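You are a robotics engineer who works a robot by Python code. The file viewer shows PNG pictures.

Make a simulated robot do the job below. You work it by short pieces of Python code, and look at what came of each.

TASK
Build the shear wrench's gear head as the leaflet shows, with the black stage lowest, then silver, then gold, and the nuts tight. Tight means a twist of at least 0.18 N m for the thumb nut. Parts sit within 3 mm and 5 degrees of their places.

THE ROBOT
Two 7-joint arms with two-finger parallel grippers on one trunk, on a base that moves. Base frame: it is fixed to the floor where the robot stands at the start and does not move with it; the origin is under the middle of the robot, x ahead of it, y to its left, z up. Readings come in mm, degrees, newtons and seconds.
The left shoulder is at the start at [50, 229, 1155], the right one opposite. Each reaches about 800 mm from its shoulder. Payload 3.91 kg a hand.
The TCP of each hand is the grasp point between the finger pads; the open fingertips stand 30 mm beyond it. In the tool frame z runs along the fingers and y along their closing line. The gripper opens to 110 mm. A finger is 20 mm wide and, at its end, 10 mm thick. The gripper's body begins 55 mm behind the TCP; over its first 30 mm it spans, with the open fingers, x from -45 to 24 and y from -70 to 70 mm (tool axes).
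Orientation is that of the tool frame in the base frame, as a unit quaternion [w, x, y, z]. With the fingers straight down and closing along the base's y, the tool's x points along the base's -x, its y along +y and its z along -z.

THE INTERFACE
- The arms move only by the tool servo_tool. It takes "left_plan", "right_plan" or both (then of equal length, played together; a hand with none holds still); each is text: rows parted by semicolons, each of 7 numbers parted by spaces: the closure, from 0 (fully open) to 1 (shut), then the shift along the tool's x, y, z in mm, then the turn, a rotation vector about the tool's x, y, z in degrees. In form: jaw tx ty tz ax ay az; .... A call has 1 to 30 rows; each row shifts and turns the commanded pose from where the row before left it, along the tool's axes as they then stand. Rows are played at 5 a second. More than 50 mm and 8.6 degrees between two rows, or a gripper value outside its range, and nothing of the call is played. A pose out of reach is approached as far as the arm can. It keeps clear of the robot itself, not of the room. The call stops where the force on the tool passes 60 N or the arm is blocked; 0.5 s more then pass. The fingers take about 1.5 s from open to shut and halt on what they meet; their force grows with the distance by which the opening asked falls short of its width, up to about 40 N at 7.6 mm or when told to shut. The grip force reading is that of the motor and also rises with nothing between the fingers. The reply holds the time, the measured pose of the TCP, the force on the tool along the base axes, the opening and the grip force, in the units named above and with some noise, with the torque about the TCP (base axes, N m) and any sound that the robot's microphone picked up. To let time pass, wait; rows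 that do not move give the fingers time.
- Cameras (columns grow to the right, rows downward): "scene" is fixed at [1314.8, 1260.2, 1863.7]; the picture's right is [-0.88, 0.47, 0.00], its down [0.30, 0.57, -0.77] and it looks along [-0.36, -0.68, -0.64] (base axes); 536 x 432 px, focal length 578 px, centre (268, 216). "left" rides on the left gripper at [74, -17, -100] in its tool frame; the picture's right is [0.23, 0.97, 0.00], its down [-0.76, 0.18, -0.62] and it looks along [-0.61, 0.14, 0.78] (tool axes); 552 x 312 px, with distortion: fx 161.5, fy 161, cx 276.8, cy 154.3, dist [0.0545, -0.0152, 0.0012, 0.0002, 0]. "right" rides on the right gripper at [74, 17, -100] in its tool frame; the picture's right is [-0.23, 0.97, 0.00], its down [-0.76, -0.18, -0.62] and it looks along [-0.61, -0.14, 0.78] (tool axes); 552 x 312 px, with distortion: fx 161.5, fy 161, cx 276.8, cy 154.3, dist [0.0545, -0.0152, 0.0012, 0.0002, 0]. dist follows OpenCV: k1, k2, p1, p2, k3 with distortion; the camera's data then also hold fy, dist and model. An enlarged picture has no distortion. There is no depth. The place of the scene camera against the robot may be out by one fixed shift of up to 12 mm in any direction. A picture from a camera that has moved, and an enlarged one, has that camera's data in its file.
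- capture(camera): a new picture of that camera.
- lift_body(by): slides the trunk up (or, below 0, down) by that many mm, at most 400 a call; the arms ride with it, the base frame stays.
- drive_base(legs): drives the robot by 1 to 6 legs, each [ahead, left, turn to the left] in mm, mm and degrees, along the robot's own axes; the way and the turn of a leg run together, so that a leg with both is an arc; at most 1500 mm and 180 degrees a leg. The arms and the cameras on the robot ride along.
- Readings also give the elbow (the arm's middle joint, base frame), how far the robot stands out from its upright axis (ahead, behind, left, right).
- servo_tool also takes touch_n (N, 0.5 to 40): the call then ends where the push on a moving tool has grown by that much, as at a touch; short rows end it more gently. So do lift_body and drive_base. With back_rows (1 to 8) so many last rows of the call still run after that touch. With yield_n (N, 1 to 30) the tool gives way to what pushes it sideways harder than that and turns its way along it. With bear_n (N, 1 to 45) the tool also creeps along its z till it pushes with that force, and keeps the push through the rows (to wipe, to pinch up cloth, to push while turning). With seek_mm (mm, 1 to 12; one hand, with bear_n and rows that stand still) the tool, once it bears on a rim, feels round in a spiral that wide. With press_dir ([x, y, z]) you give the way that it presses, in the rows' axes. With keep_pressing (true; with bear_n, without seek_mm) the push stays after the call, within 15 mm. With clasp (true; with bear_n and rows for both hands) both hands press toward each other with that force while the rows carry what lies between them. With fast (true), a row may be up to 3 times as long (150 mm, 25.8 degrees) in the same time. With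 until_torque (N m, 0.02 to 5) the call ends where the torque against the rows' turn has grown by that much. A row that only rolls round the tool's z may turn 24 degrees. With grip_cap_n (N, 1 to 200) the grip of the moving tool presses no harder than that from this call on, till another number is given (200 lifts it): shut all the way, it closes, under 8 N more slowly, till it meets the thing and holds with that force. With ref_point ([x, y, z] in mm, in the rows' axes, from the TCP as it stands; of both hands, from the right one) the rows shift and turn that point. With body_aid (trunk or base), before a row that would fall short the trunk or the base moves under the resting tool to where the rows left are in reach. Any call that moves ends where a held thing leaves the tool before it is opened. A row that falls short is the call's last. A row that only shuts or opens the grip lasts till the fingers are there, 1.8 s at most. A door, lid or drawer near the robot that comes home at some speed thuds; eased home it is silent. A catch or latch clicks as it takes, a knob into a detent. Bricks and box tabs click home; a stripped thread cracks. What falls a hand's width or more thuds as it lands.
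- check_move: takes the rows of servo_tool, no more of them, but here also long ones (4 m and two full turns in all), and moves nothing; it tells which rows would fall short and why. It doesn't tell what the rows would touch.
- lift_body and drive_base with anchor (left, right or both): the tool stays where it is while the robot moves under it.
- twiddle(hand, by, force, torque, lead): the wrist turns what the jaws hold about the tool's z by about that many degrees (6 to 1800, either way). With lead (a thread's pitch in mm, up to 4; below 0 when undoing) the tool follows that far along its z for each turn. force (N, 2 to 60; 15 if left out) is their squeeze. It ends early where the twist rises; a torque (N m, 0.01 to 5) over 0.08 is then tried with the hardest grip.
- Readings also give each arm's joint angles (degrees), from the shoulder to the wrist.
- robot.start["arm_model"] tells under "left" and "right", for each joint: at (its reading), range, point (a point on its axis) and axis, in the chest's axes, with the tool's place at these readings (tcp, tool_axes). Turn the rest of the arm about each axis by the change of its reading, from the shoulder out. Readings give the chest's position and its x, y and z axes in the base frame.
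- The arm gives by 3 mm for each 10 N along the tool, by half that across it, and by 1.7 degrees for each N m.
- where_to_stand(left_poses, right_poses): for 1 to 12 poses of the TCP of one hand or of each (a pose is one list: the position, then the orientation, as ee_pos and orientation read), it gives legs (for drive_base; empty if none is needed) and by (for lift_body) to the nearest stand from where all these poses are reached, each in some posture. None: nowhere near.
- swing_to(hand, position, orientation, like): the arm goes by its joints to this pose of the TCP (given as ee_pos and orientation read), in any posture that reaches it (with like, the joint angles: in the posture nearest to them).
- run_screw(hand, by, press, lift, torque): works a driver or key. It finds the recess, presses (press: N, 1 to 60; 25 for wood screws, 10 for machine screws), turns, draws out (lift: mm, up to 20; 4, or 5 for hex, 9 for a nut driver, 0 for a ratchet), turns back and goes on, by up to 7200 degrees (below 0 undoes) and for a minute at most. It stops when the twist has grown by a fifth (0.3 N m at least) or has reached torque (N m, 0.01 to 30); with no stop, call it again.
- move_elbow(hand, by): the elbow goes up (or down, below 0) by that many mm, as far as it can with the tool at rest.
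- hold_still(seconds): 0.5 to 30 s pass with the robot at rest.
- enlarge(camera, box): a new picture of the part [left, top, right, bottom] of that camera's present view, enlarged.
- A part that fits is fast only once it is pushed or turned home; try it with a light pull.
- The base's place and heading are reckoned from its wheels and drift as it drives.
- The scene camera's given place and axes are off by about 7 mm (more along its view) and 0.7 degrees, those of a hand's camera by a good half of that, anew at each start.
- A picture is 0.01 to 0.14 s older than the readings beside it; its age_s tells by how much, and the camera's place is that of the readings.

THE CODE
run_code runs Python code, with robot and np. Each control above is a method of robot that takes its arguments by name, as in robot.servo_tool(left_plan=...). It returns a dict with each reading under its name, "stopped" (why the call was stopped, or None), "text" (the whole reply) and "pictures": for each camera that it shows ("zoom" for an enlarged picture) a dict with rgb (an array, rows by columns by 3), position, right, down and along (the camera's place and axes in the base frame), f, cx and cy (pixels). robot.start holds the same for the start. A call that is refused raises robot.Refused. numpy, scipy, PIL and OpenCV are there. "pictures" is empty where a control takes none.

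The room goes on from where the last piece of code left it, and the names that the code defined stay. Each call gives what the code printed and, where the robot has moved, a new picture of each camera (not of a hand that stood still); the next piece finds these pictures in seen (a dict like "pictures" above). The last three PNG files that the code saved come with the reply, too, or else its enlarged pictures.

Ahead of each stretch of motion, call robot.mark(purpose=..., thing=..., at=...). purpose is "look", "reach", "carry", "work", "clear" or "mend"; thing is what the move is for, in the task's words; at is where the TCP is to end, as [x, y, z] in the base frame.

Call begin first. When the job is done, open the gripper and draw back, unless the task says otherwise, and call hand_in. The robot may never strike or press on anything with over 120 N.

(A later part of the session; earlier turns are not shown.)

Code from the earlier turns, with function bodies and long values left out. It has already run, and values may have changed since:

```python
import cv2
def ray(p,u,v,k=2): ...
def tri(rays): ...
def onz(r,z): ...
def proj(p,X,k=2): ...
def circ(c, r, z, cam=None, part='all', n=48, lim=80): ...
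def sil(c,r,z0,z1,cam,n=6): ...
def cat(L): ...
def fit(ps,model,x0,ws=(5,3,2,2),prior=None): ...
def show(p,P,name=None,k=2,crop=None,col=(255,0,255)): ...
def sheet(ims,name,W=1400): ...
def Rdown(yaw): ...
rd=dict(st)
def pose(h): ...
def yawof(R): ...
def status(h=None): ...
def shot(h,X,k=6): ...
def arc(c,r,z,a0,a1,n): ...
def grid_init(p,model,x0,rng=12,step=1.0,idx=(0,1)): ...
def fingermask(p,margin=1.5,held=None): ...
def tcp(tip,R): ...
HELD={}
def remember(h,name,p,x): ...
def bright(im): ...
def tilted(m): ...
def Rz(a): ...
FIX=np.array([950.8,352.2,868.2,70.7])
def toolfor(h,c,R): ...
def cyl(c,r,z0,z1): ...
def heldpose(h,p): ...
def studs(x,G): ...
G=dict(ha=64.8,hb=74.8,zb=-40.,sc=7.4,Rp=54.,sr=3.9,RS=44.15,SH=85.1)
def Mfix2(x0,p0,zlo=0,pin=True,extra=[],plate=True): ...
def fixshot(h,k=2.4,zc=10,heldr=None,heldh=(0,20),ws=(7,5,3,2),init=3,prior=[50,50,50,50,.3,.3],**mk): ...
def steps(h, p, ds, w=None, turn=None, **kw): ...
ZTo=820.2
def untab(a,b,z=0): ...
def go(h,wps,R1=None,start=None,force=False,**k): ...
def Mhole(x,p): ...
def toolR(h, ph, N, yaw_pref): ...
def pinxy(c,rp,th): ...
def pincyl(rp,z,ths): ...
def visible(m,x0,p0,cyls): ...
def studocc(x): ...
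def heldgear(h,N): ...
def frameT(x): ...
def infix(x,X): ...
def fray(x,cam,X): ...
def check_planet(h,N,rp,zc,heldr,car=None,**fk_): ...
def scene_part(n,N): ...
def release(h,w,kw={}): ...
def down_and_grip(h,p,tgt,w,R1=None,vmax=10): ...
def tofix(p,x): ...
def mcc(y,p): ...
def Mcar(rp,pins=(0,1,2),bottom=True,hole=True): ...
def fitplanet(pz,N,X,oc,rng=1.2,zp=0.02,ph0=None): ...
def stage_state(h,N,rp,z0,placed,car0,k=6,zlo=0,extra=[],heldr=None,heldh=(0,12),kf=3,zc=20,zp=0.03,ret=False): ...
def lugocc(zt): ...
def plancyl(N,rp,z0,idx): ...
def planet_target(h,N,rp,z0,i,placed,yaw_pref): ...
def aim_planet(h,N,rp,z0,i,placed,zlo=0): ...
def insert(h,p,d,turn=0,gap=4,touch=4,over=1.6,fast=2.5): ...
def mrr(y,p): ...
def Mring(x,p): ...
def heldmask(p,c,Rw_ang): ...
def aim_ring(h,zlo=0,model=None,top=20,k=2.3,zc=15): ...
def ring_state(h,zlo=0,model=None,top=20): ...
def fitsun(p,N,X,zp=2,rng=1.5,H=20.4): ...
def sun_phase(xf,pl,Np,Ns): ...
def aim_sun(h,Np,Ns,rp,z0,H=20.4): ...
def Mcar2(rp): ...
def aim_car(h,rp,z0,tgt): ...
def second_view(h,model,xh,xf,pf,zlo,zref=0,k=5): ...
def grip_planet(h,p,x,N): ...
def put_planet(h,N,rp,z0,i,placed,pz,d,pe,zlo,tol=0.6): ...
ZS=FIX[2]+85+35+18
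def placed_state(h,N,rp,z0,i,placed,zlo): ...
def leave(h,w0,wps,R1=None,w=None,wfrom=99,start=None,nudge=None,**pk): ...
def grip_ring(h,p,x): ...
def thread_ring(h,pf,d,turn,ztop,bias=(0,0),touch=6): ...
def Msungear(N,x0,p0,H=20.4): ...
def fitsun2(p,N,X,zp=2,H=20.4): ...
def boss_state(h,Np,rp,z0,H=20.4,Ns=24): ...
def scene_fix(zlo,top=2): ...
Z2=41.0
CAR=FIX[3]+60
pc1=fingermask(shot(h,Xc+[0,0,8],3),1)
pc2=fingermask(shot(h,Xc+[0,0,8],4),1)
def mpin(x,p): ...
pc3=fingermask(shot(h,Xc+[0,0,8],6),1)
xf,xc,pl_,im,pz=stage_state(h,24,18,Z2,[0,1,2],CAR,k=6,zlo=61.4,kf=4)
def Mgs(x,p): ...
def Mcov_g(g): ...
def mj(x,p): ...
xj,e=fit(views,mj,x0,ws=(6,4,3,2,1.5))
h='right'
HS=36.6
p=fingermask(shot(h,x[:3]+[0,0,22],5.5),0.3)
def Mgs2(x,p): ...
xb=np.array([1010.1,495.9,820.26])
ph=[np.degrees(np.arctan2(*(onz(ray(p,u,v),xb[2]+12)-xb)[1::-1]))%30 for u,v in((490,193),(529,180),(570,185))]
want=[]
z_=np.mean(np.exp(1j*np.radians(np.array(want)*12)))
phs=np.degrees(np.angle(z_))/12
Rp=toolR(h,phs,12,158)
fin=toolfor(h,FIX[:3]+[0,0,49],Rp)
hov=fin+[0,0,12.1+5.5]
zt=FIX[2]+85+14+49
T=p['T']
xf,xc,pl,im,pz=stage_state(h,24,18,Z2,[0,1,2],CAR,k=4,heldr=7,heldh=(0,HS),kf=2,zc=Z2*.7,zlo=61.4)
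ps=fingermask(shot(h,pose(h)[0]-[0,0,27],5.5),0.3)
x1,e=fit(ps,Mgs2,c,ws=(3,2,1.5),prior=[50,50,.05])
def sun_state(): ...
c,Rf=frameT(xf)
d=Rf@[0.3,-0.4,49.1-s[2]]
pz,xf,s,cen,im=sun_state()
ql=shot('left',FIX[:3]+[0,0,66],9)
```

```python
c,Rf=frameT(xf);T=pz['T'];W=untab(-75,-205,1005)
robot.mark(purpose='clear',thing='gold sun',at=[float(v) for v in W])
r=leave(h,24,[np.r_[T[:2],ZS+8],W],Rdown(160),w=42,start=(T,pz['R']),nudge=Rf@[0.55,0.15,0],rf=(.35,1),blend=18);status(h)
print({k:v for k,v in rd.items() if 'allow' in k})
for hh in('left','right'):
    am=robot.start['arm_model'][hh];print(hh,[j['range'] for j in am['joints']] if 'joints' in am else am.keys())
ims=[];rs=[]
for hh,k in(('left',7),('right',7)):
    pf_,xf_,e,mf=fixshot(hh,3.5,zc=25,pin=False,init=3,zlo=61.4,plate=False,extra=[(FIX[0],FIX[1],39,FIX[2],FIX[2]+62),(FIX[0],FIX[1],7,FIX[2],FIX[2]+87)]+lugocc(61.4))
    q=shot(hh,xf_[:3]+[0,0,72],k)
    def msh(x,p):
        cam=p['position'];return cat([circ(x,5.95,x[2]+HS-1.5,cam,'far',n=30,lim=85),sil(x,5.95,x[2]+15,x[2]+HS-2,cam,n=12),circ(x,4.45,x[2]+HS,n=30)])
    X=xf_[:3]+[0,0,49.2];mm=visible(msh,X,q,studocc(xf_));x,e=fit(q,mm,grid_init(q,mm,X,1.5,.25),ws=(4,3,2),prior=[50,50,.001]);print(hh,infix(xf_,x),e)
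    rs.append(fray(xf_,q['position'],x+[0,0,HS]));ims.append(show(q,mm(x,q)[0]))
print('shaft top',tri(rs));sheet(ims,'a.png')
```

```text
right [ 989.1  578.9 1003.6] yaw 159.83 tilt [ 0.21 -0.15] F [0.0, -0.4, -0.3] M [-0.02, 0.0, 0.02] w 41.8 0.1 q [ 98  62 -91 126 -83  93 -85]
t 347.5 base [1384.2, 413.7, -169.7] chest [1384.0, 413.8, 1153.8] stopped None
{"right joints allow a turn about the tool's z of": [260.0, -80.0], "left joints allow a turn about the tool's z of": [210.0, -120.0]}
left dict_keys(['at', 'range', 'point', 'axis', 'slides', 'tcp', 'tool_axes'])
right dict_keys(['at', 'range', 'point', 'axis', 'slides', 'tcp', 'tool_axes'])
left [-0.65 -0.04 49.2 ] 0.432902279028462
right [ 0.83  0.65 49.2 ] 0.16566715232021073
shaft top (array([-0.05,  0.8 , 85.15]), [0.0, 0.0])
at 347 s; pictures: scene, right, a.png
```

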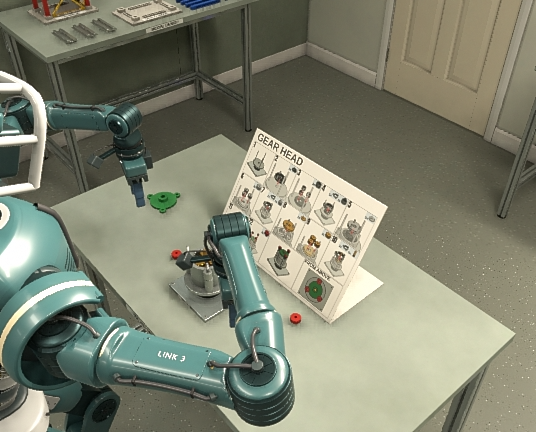

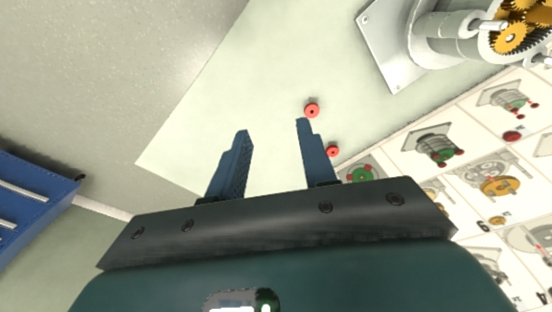

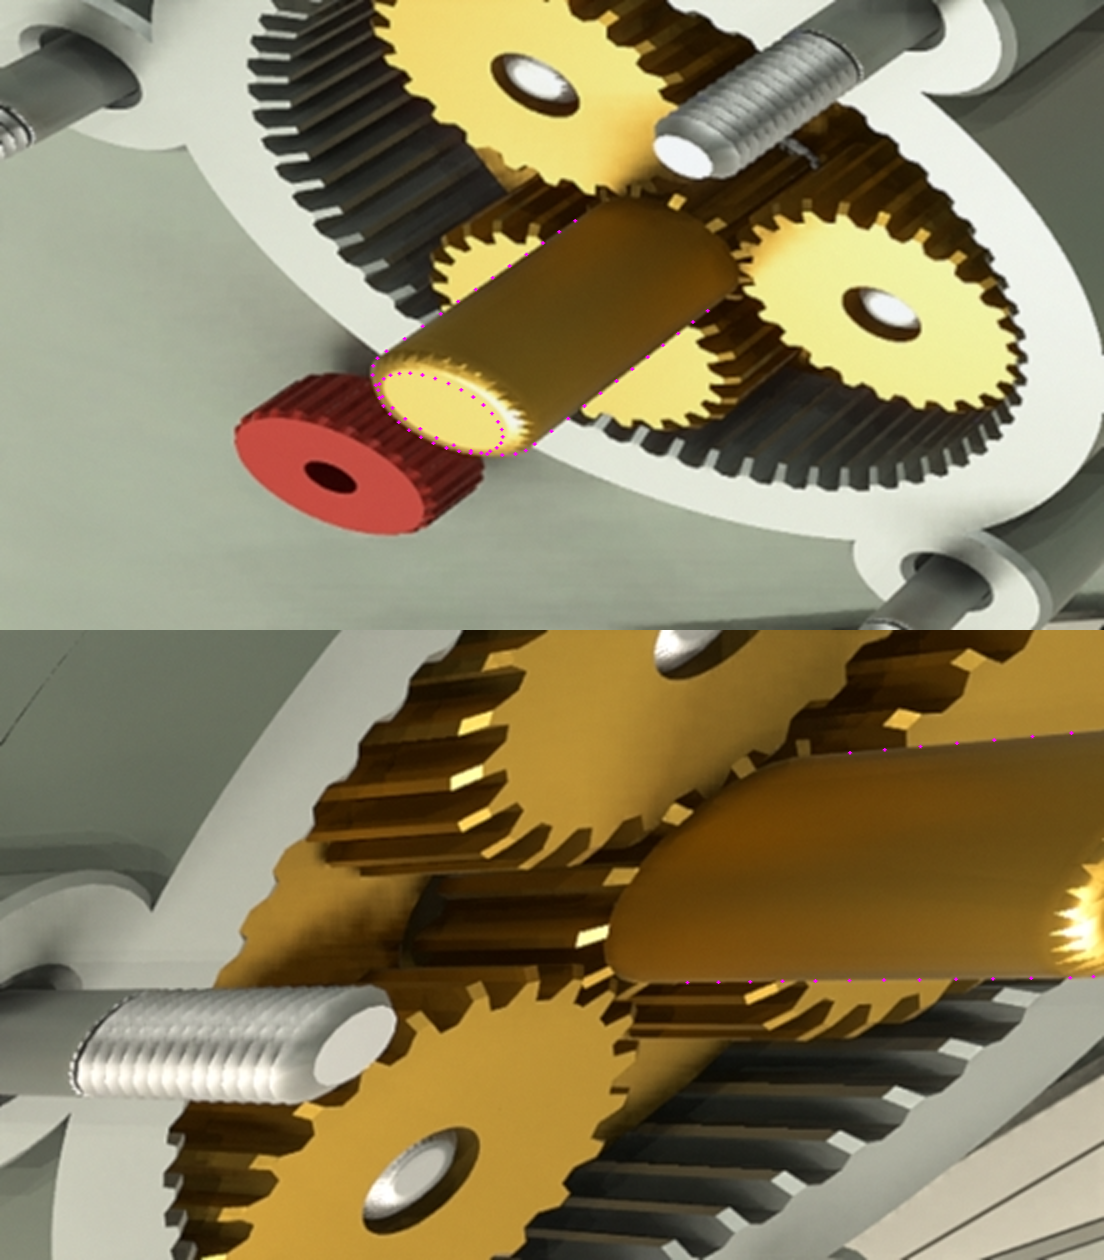

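```python
h='left';xcv=np.array([909.6,-10.6,ZTo,185.2]);Rg=Rdown(xcv[3]);tg=tcp(xcv[:3]+[0,0,8],Rg);print(tg)
robot.mark(purpose='reach',thing='green cover',at=[float(v) for v in tg])
r=go(h,[tg+[0,0,80],tg+[0,0,26]],Rg,w=44,blend=45);status(h)
pc4=fingermask(shot(h,xcv[:3]+[0,0,10],2.6),1)
def Mcov_g(g):
    R_,rl,rh,rb,hb,rc,t=g
    def m(x,p):
        cx,cy,z,ang=x[:4];c=(cx,cy);cam=p['position'];L=[]
        for i in range(3):
            a=ang+120*i;q=(cx+44*np.cos(np.radians(a)),cy+44*np.sin(np.radians(a)))
            L+=[arc(c,R_,z+t,a+16,a+104,20),arc(q,rl,z+t,a-110,a+110,24),circ(q,rh,z+t,n=24)]
        L+=[circ(c,rb,z+hb,n=48),circ(c,rc,z+hb,n=36)]
        return cat(L)
    return m
gc_=[37.6,8.9,4.2,13.4,18.2,6.8,6]
m=Mcov_g(gc_);x,e=fit(pc4,m,grid_init(pc4,m,xcv,5,.5),ws=(5,4,3,2));print(x,e,pc4['R'].T@(x[:3]-pc4['T']))
sheet([show(pc4,m(x,pc4)[0]),show(pc4,None)],'a.png')
```

```text
[909.6 -10.6 858.2]
left [907.8 -10.8 885.6] yaw -175.07 tilt [-0.1  -0.23] F [-0.3, 0.1, 0.9] M [0.0, 0.0, 0.01] w 44.1 0.1 q [ 76  48 -82  74  81 -85  21]
t 349.8 base [1384.2, 413.7, -169.7] chest [1384.0, 414.1, 1153.9] stopped None
[910.45 -10.86 821.98 185.31] 0.48527040745116845 [ 2.05  0.52 63.14]
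at 350 s; pictures: scene, left, a.png
```

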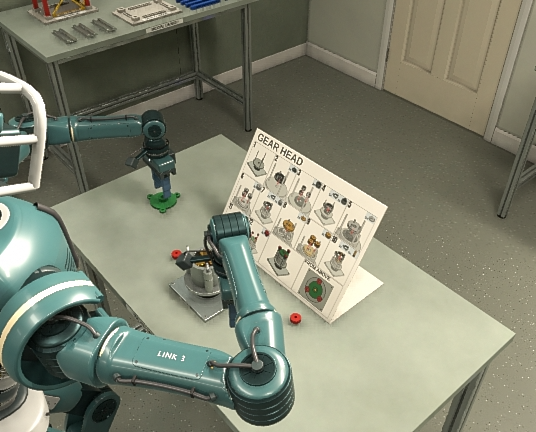

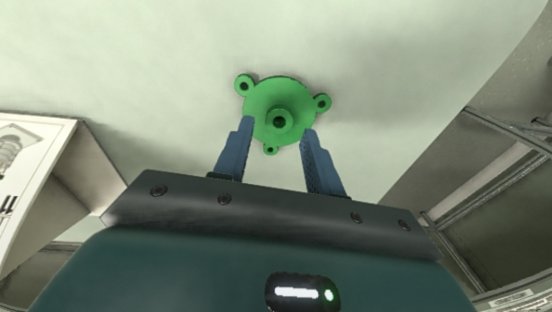

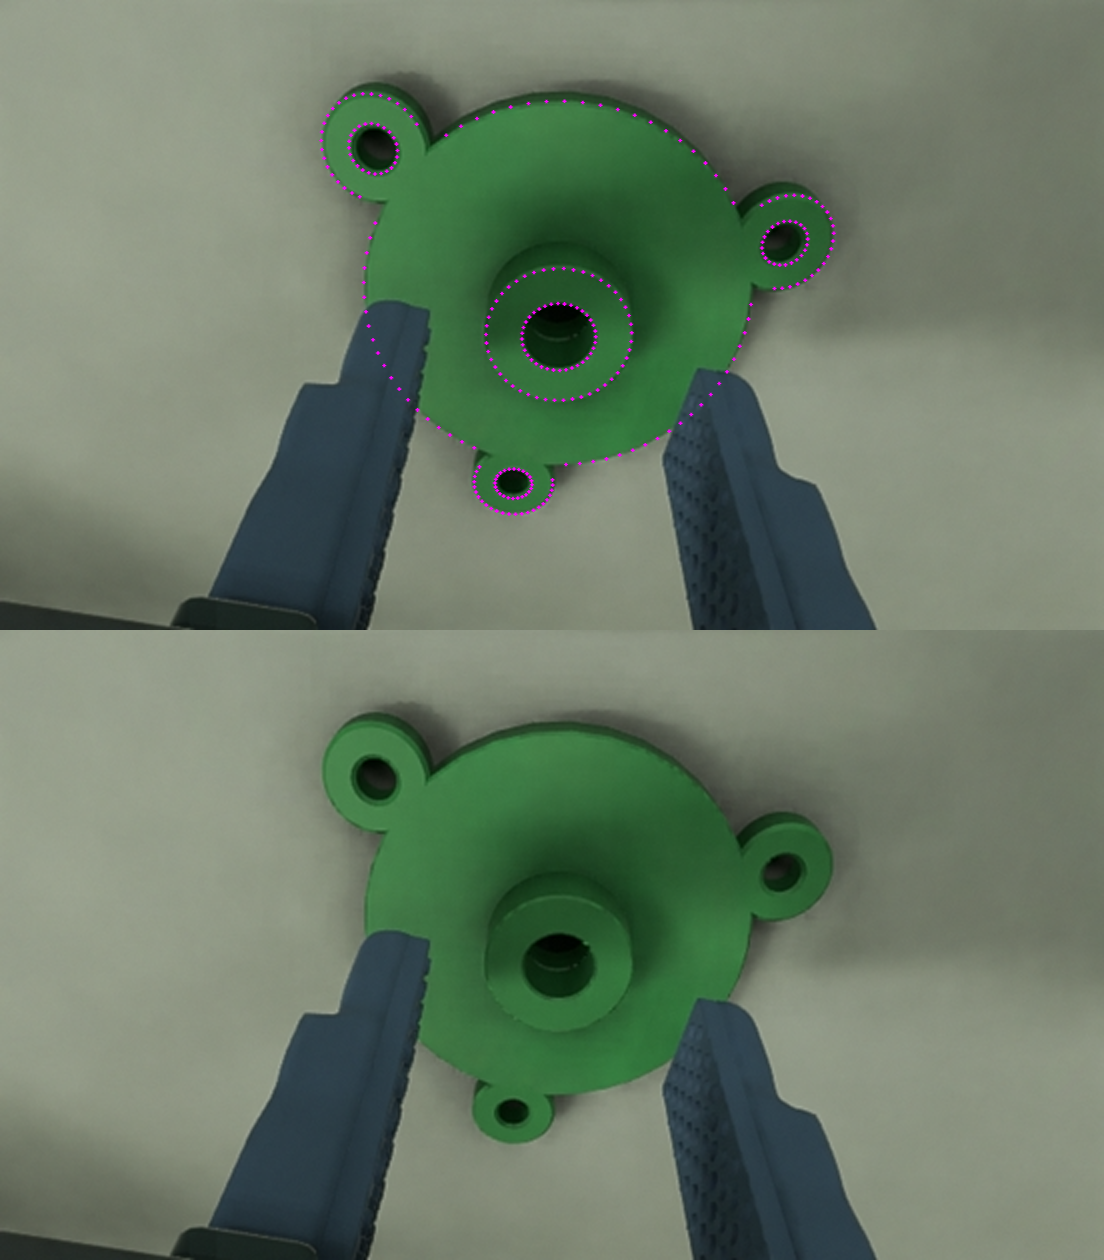

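```python
def Mcov2(g,cam0,x0,side=True):
    # visibility chosen once from cam0
    def parts(g,x):
        R_,rl,rh,rb,hb,rc,t=g;cx,cy,z,ang=x[:4];c=(cx,cy);L=[]
        for i in range(3):
            a=ang+120*i;q=(cx+44*np.cos(np.radians(a)),cy+44*np.sin(np.radians(a)))
            L+=[('far',c,arc(c,R_,z+t-.5,a+18,a+102,24)),('near',c,arc(c,R_,z+.5,a+20,a+100,24)),('far',q,arc(q,rl,z+t-.7,a-95,a+95,24)),('near',q,arc(q,rl,z+.7,a-85,a+85,24)),('all',q,circ(q,rh,z+t-.8,n=30))]
        L+=[('all',c,circ(c,rc,z+hb-.5,n=40)),('far',c,circ(c,rb,z+hb-.5,n=48))]
        return L
    keep=[]
    for kind,c,(P,T_) in parts(g,x0):
        n=P[:,:2]-c;n/=np.linalg.norm(n,axis=1)[:,None];v=cam0[:2]-P[:,:2];s=(n*v).sum(1)/(cam0[2]-P[:,2])
        keep.append(s<-.05 if kind=='far' else s>.15 if kind=='near' else s>-99)
    keep=np.concatenate(keep)
    def m(x,p,g_=None):
        L=parts(g if g_ is None else g_,x);return np.vstack([l[2][0] for l in L])[keep],np.vstack([l[2][1] for l in L])[keep]
    return m
g=np.array([38,9.5,3.5,14,18,6.5,6.]);views=[pc1,pc2,pc3,pc4];pc4['i']=3
X0=[xj[8:11],xj[11:14],xj[14:17],x[:3]];ms=[Mcov2(g,q['position'],np.r_[X0[i],185.2]) for i,q in enumerate(views)]
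def mj2(x,p): i=p['i'];return ms[i](x[7+4*i:11+4*i],p,x[:7])
xj2,e=fit(views,mj2,np.r_[g,np.concatenate([np.r_[X,185.2] for X in X0])],ws=(4,3,2,1.5,1.5));print(xj2[:7],xj2[7:].reshape(4,4),e)
sheet([cv2.resize(show(q,mj2(xj2,q)[0]),(690,394),interpolation=cv2.INTER_AREA) for q in views],'a.png')
```

```text
[37.93  9.4   3.51 13.73 19.98  6.52  7.94] [[910.07 -11.07 819.46 185.22]
 [910.44 -11.13 818.49 185.08]
 [909.67 -10.9  819.18 185.21]
 [909.79 -11.11 818.96 185.14]] 0.24315246992176537
at 350 s; pictures: a.png
```

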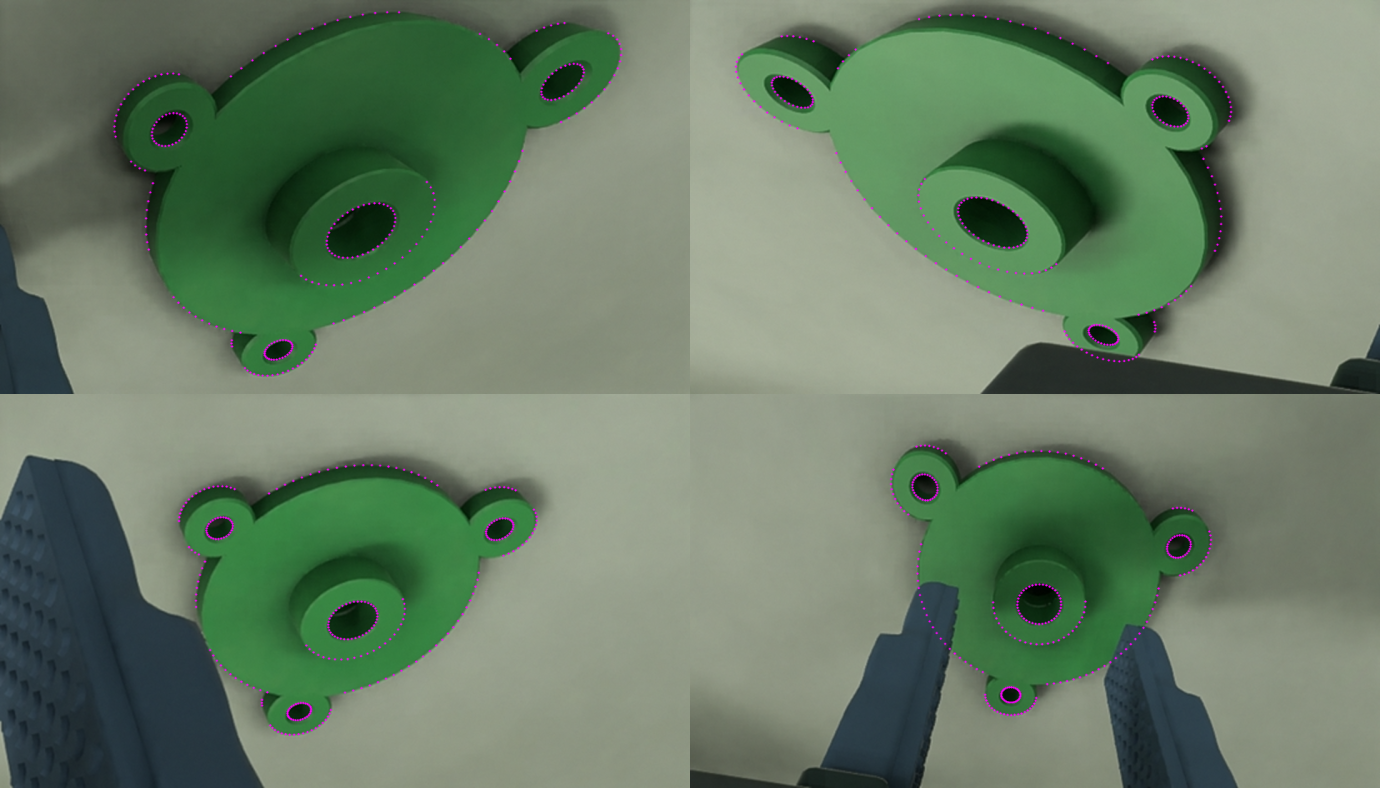

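```python
GC=xj2[:7].copy();x=xj2[19:23].copy()
r=down_and_grip(h,pc4,tcp(x[:3]+[0,0,10.7],Rdown(x[3])),19,Rdown(x[3]));status(h)
p=fingermask(shot(h,x[:3]+[0,0,10],2.3),1);mc=Mcov2(GC,p['position'],x);mt=tilted(mc)
x1,e=fit(p,mt,[*x,0,0],ws=(4,3,2,1.5),prior=[50,50,50,50,2,2]);print(x1,e,p['R'].T@(x1[:3]-p['T']))
remember(h,'cover',p,x1);sheet([show(p,mt(x1,p)[0])],'a.png')
```

```text
left [909.5 -11.  860.7] yaw -174.84 tilt [-0.12  0.22] F [0.1, -0.1, 0.1] M [-0.04, 0.04, 0.02] w 26.8 39.3 q [ 74  47 -82  72  81 -82  20]
t 352.1 base [1384.2, 413.7, -169.7] chest [1384.0, 414.0, 1153.8] stopped None
[909.57 -10.61 819.39 184.91   0.05   0.18] 0.22963941634142152 [ 0.56  0.15 40.87]
at 352 s; pictures: scene, left, a.png
```

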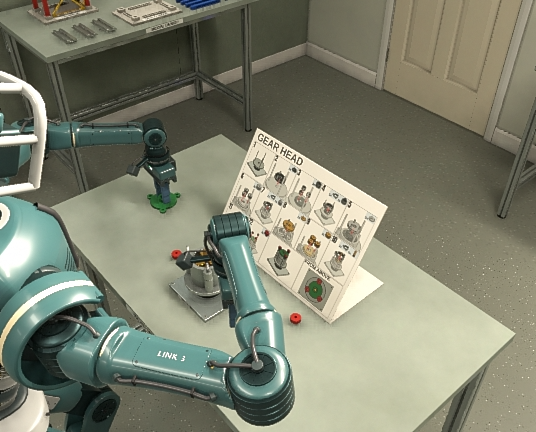

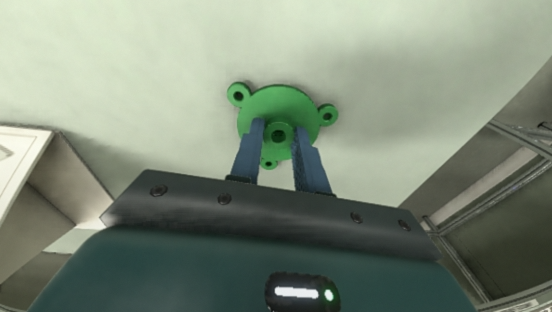

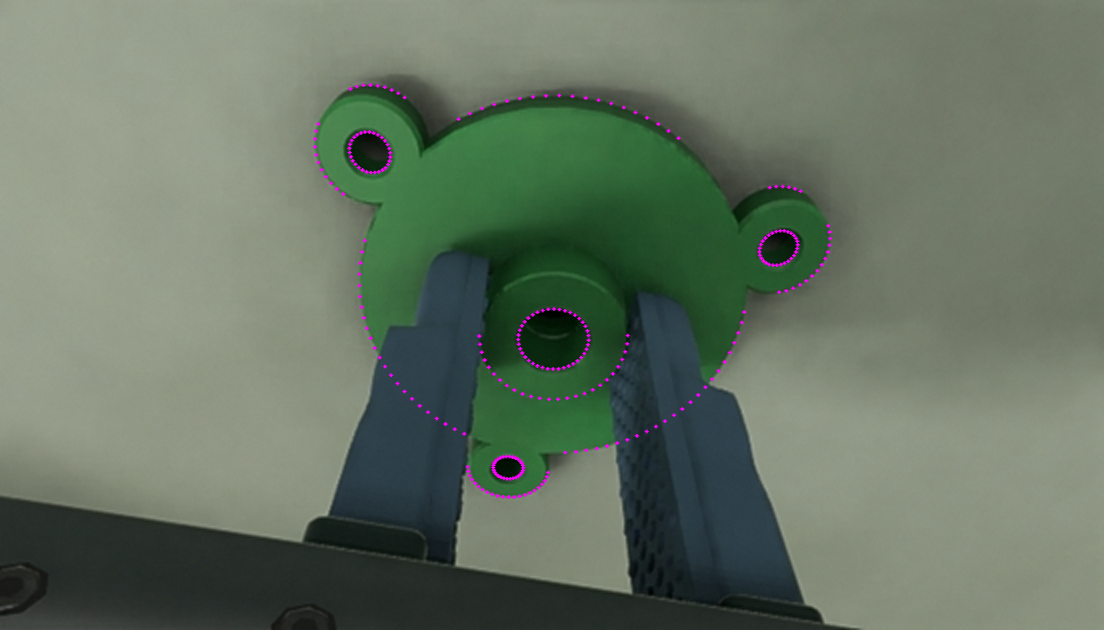

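```python
def Mcov_now():
    p=shot(h,pose(h)[0]-[0,0,30],2.3);c,a,_=heldpose(h,p);return Mcov2(GC,p['position'],np.r_[c,a])
Rp=Rz(FIX[3]+120)@HELD[h]['R'].T;fin=toolfor(h,FIX[:3]+[0,0,61.4],Rp);hov=toolfor(h,FIX[:3]+[0,0,85+7],Rp);print(fin,hov)
robot.mark(purpose='carry',thing='green cover',at=[float(v) for v in fin])
T=p['T']
r=go(h,[np.r_[T[:2],hov[2]+18],hov+[0,0,18],hov],Rp,start=(T,p['R']),blend=[90,16],rf=(.1,.8));status(h)
def aim_cov(zlo=61.4):
    p=fingermask(shot(h,pose(h)[0]-[0,0,30],2.3),1);c,a,_=heldpose(h,p)
    mt=tilted(Mcov2(GC,p['position'],np.r_[c,a]));xr,e=fit(p,mt,[*c,a,0,0],ws=(3,2,1.5),prior=[50,50,50,50,1,1]);print('held',xr,'%.2f'%e,p['R'].T@(xr[:3]-p['T']))
    pf=fingermask(shot(h,FIX[:3]+[0,0,30],2.0),1.5)
    mk=pf['mask'].astype(np.uint8)
    for P in [cyl(xr[:3],39,xr[2]-.5,xr[2]+8.5),cyl(xr[:3],15,xr[2],xr[2]+21)]+[cyl(np.r_[q,0],10.5,xr[2]-.5,xr[2]+8.5) for q in studs(xr,G)]:
        cv2.fillConvexPoly(mk,cv2.convexHull(proj(pf,P,1).astype(np.int32)),0)
    pf['mask']=mk.astype(bool)
    m=Mfix2(FIX,pf,pin=False,zlo=zlo,plate=False,extra=[(FIX[0],FIX[1],39,FIX[2],FIX[2]+zlo+.5)]+lugocc(zlo))
    xf=grid_init(pf,m,FIX,3,.5);m=tilted(m);xf,e=fit(pf,m,[*xf,0,0],ws=(6,4,3,2),prior=[50,50,50,50,.3,.3]);print('fix',xf,'%.2f'%e)
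    s=infix(xf,xr[:3]);turn=(xf[3]-xr[3]+60)%120-60;print('cover in fix',s,'turn %.2f'%turn,'tilt',xr[4:]-xf[4:])
    return pf,s,turn,xr,xf,show(pf,np.vstack([m(xf,pf)[0],mt(xr,pf)[0]]))
pf,s,turn,xr,xf,im=aim_cov();sheet([im,show(shot('right',FIX[:3]+[0,0,75],4),None)],'a.png')
```

```text
[949.41 364.09 971.57] [ 949.41  364.09 1002.17]
left [ 951.1  364.6 1000.8] yaw -169.56 tilt [0.11 0.01] F [0.5, 1.1, -1.1] M [0.04, 0.0, 0.0] w 26.8 39.2 q [ 88   9 -80  88  88 -99  79]
t 356.0 base [1384.2, 413.7, -169.7] chest [1384.0, 414.0, 1154.1] stopped None
held [ 951.72  364.34  960.12 -169.84   -0.15    0.01] 0.24 [ 0.48  0.12 40.92]
fix [949.76 363.69 868.9   70.39   0.11   0.37] 0.22
cover in fix [ 1.23 -1.02 91.23] turn 0.23 tilt [-0.25 -0.37]
at 356 s; pictures: scene, left, a.png
```

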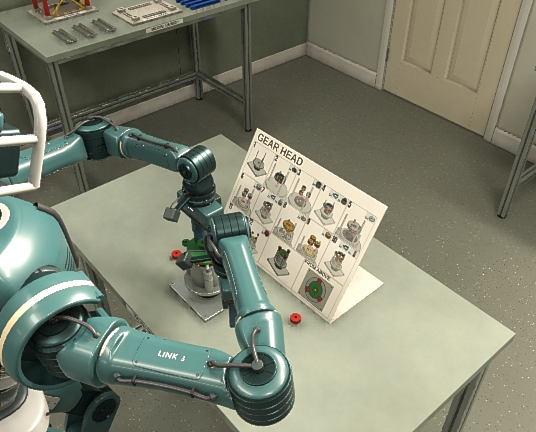

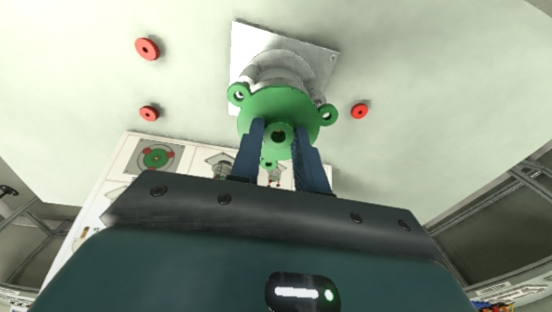

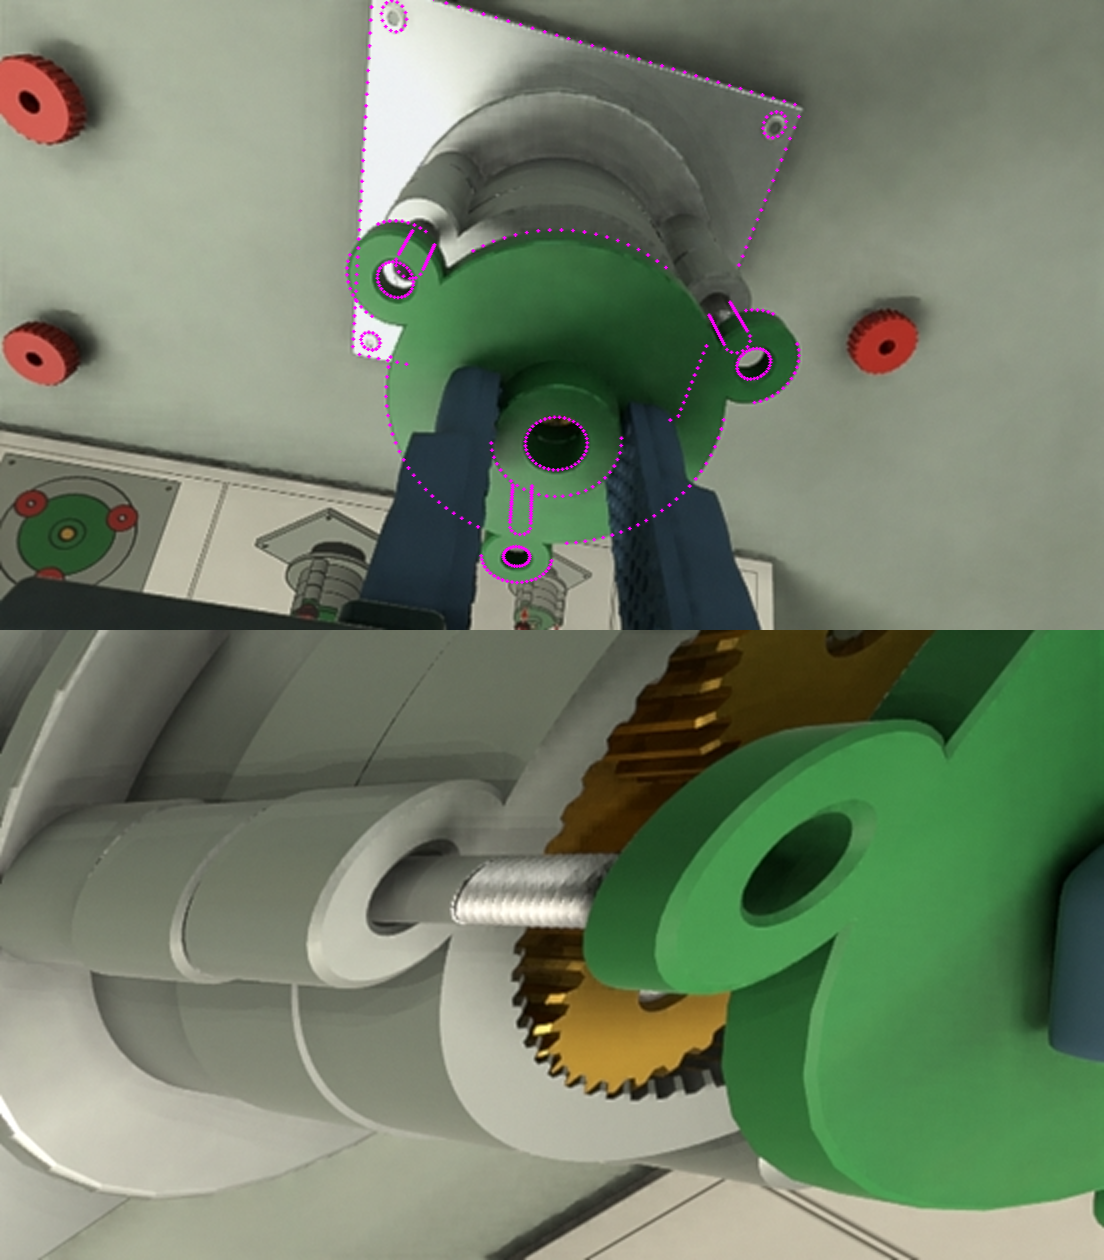

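```python
def right_cov(s,turn):
    ex=[(FIX[0],FIX[1],39,FIX[2],FIX[2]+62),(FIX[0],FIX[1],39,FIX[2]+s[2]-1,FIX[2]+300)]+lugocc(61.4)+[(q[0],q[1],11,FIX[2]+s[2]-1,FIX[2]+s[2]+9) for q in studs(FIX,G)]
    pr,xfr,e,m=fixshot('right',3,zc=25,pin=False,init=3,zlo=61.4,plate=False,extra=ex);c,Rf=frameT(xfr)
    q=shot('right',c+Rf@[44,0,s[2]],6);X=c+Rf@(s+[44,0,0]);cam=q['position']
    def ml(x,p): return cat([circ(x,3.5,x[2]+7.2,cam,'far',n=30,lim=70),circ(x,4.3,x[2]+7.95,cam,'far',n=30,lim=70),circ(x,9.4,x[2]+.7,cam,'near',n=30,lim=70),circ(x,8.7,x[2]+7.95,cam,'near',n=30,lim=80),sil(x,9.4,x[2]+1,x[2]+7,cam)])
    x,e2=fit(q,ml,X,ws=(6,4,3,2),prior=[50,50,.001])
    def ms_(x,p): return cat([sil(x,2.95,x[2]+64,x[2]+78,cam,n=14)])
    xs2,e3=fit(q,ms_,c+Rf@[44,0,0],ws=(5,3,2),prior=[1,1,.001])
    v=infix(xfr,cam)-[44,0,0];v=v[:2]/np.linalg.norm(v[:2]);n=np.array([-v[1],v[0]])
    o=infix(xfr,x)-infix(xfr,xs2);print('lug0 - stud0 by right',o,'across view',n,o[:2]@n,'%.2f %.2f %.2f'%(e,e2,e3),'left says',(s[:2]+[0,-44*np.radians(turn)])@n)
    return show(q,np.vstack([ml(x,q)[0],ms_(xs2,q)[0]]))
sheet([right_cov(s,turn)],'a.png')
```

```text
lug0 - stud0 by right [ 1.2  -0.91 91.23] across view [0.24 0.97] -0.5984651901565589 0.17 0.59 0.25 left says -0.861167369840813
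at 356 s; pictures: a.png
```

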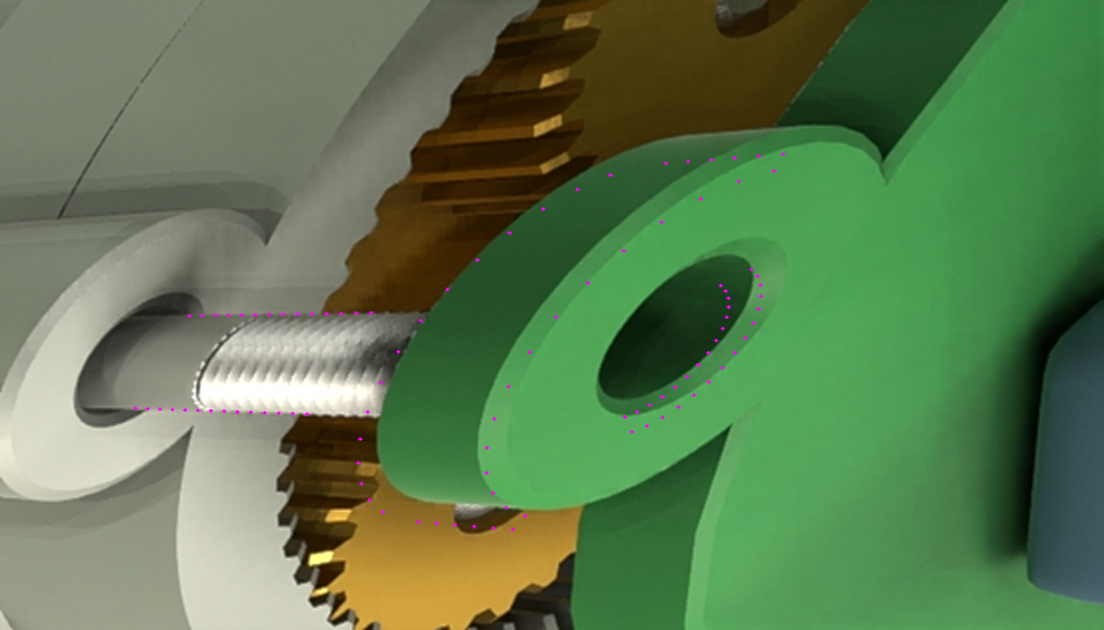

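```python
def right_cov(s,turn):
    ex=[(FIX[0],FIX[1],39,FIX[2],FIX[2]+62),(FIX[0],FIX[1],39,FIX[2]+s[2]-1,FIX[2]+300)]+lugocc(61.4)+[(q[0],q[1],11,FIX[2]+s[2]-1,FIX[2]+s[2]+9) for q in studs(FIX,G)]
    pr,xfr,e,m=fixshot('right',3,zc=25,pin=False,init=3,zlo=61.4,plate=False,extra=ex);c,Rf=frameT(xfr)
    q=shot('right',c+Rf@[44,0,s[2]-6],4.5);X=c+Rf@(s+[44,0,0]);cam=q['position']
    def ml(x,p): return cat([circ(x,3.5,x[2]+7.2,cam,'far',n=30,lim=80),circ(x,9.4,x[2]+.7,cam,'near',n=40,lim=80),circ(x,9.4,x[2]+7.3,cam,'near',n=30,lim=80),sil(x,9.4,x[2]+1,x[2]+7,cam)])
    x,e2=fit(q,ml,grid_init(q,ml,X,3,.2),ws=(4,3,2),prior=[50,50,.001])
    def ms_(x,p): return cat([sil(x,2.95,x[2]+64,x[2]+min(78,s[2]-12),cam,n=14)])
    xs2,e3=fit(q,ms_,c+Rf@[44,0,0],ws=(5,3,2),prior=[1,1,.001])
    v=infix(xfr,cam)-[44,0,0];v=v[:2]/np.linalg.norm(v[:2]);n=np.array([-v[1],v[0]])
    o=infix(xfr,x)-infix(xfr,xs2);print('lug0 - stud0 by right',o,'stud',infix(xfr,xs2),'across view',n,o[:2]@n,'%.2f %.2f %.2f'%(e,e2,e3),'left says',(s[:2]+[0,-44*np.radians(turn)])@n,xfr)
    return show(q,np.vstack([ml(x,q)[0],ms_(xs2,q)[0]]))
im1=right_cov(s,turn)
q=shot('left',FIX[:3]+[0,0,75],3.2)
c,Rf=frameT(xf);P=np.vstack([sil(q_,2.95,xf[2]+62,xf[2]+84,q['position'],n=12)[0] for q_ in studs(xf,G)])
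sheet([im1,show(dict(q,rgb=bright(q['rgb'])),P)],'a.png')
```

```text
lug0 - stud0 by right [ 0.77 -2.09 91.23] stud [44.1  -0.16  0.  ] across view [0.24 0.97] -1.8450398548819507 0.16 0.46 0.27 left says -0.8612096992842576 [950.64 364.85 869.89  70.51   0.01   0.09]
at 356 s; pictures: a.png
```

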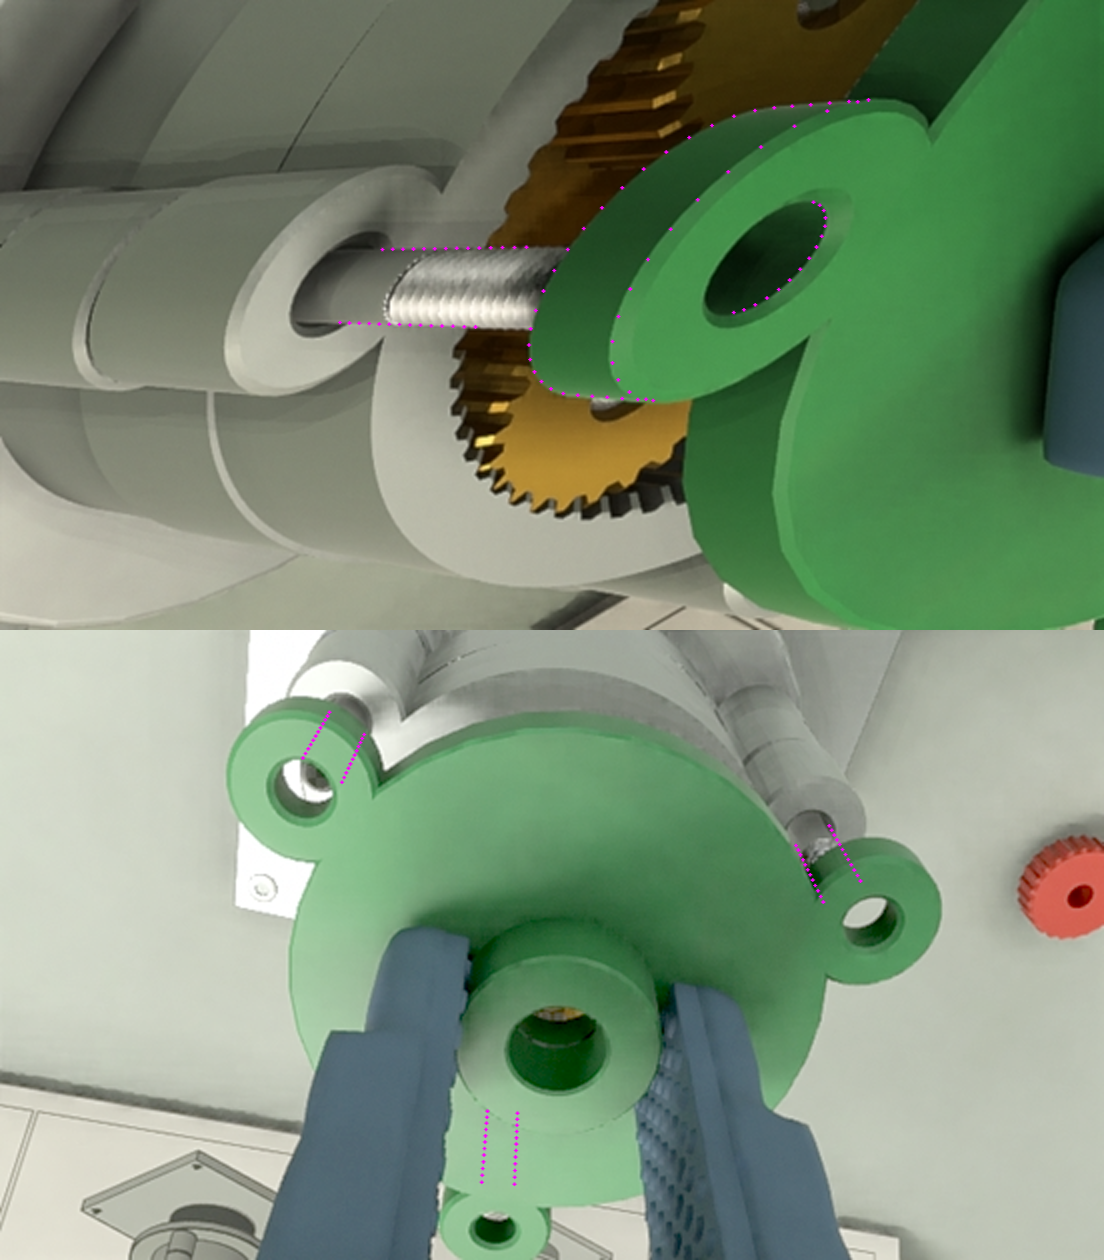

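```python
d=Rz(xf[3])@[-1.15,1.95,-3.8]
r=steps(h,pf,[[d[0]*.5,d[1]*.5,d[2]*.4],[d[0]*.5,d[1]*.5,d[2]*.4],[0,0,d[2]*.2]],turn=[turn,0,0])
pf,s,turn,xr,xf,im=aim_cov();print('untilted',infix(xf[:4],xr[:3]));im1=right_cov(s,turn);sheet([im,im1],'a.png')
```

```text
held [ 950.26  364.8   956.76 -169.86   -0.1    -0.  ] 0.25 [ 0.51  0.12 40.9 ]
fix [950.23 364.46 868.19  70.03   0.07   0.45] 0.23
cover in fix [ 0.19  0.78 88.56] turn -0.11 tilt [-0.17 -0.46]
untilted [ 0.33  0.09 88.57]
lug0 - stud0 by right [ 0.16 -0.08 88.56] stud [43.99 -0.16  0.  ] across view [0.24 0.97] -0.040595634051616 0.16 0.55 0.19 left says 0.8876500223308456 [950.68 364.83 869.86  70.51   0.02   0.11]
at 357 s; pictures: scene, left, a.png
```

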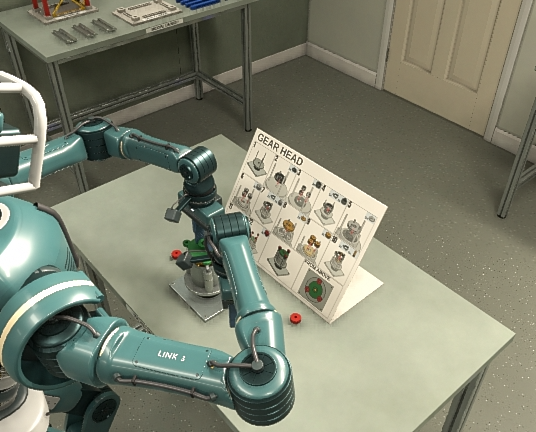

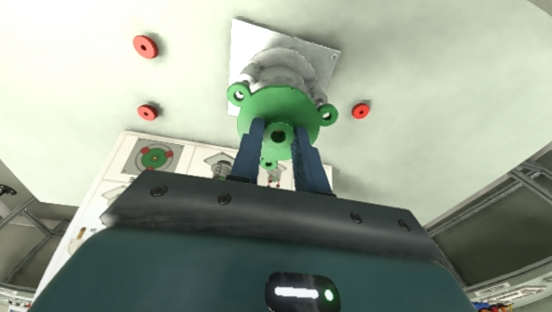

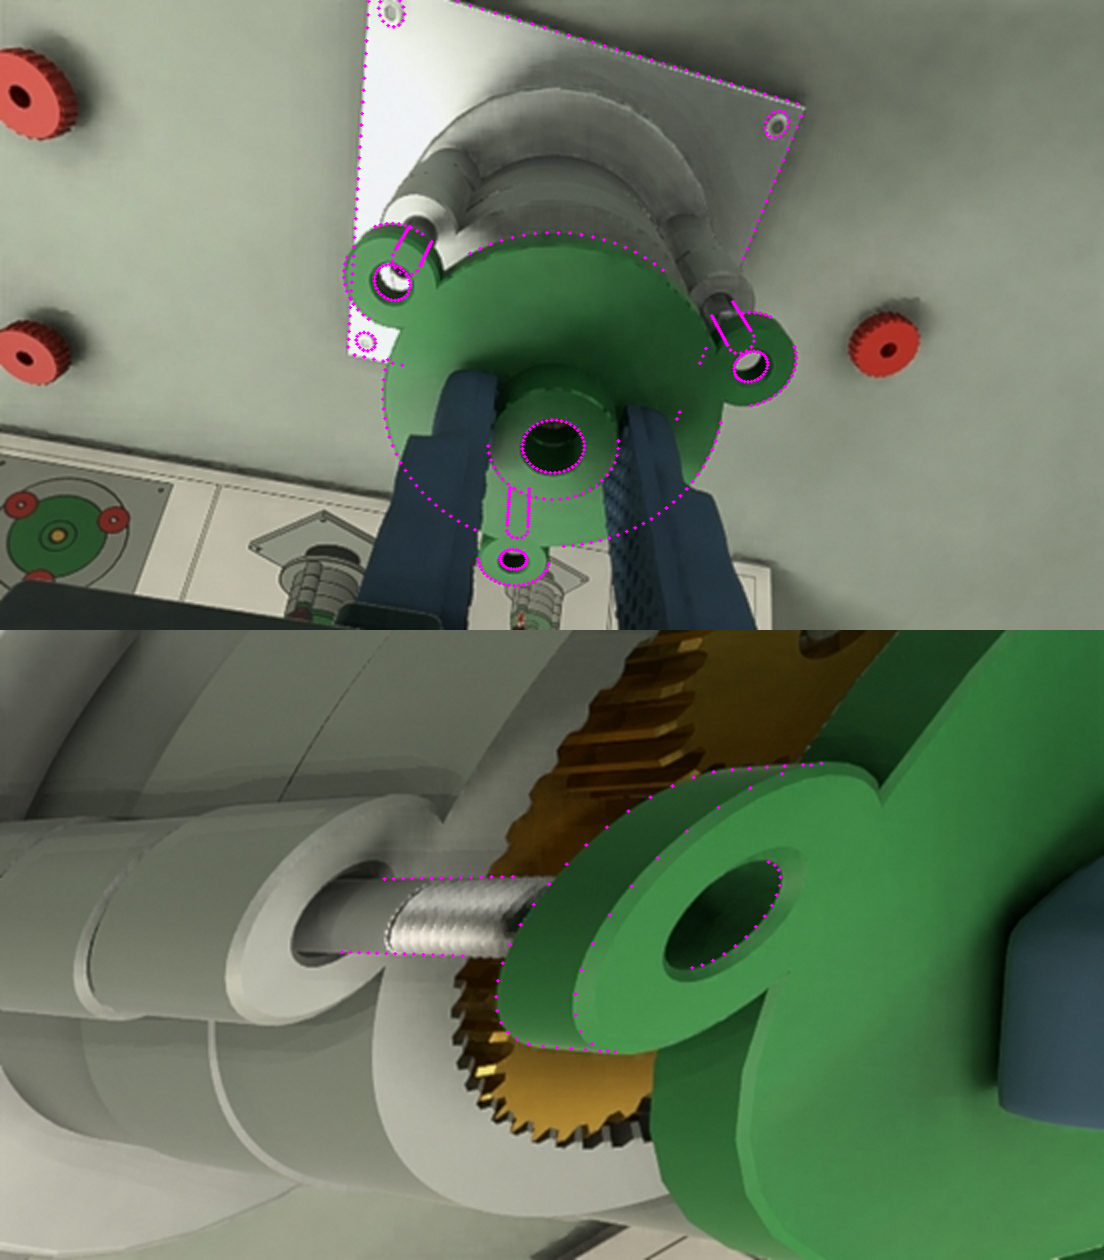

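```python
d=Rz(xf[3])@[-0.25,0.15,0]
dzs=[1.5,1.4,1.4,1.4,2,2.5,2.5,2.5,2.5,2.5,2.5,1.8,1.5,1.4,1.4];print(sum(dzs))
r=steps(h,pf,[[d[0],d[1],-dzs[0]]]+[[0,0,-v] for v in dzs[1:]],touch_n=6);status(h)
pf,s,turn,xr,xf,im=aim_cov();sheet([im,show(shot('right',FIX[:3]+[0,0,62],4),None)],'a.png')
```

```text
28.8
left [947.8 363.6 971.7] yaw -169.45 tilt [-0.01  0.11] F [0.2, 0.5, -1.3] M [0.0, 0.05, 0.0] w 26.8 39.7 q [ 86   9 -83  88  86 -96  78]
t 360.5 base [1384.2, 413.7, -169.7] chest [1384.1, 414.0, 1153.9] stopped stopped in row 15 (left hand): the force on the tool changed by as much as was asked; the commanded pose now lies on the row's line, as far along as the tool got
held [ 949.08  363.53  930.58 -169.82    0.2     0.34] 0.27 [ 0.55  0.25 40.97]
fix [949.18 364.24 869.22  70.26   0.07  -0.02] 0.26
cover in fix [-0.62 -0.14 61.36] turn 0.08 tilt [0.13 0.36]
at 361 s; pictures: scene, left, a.png
```

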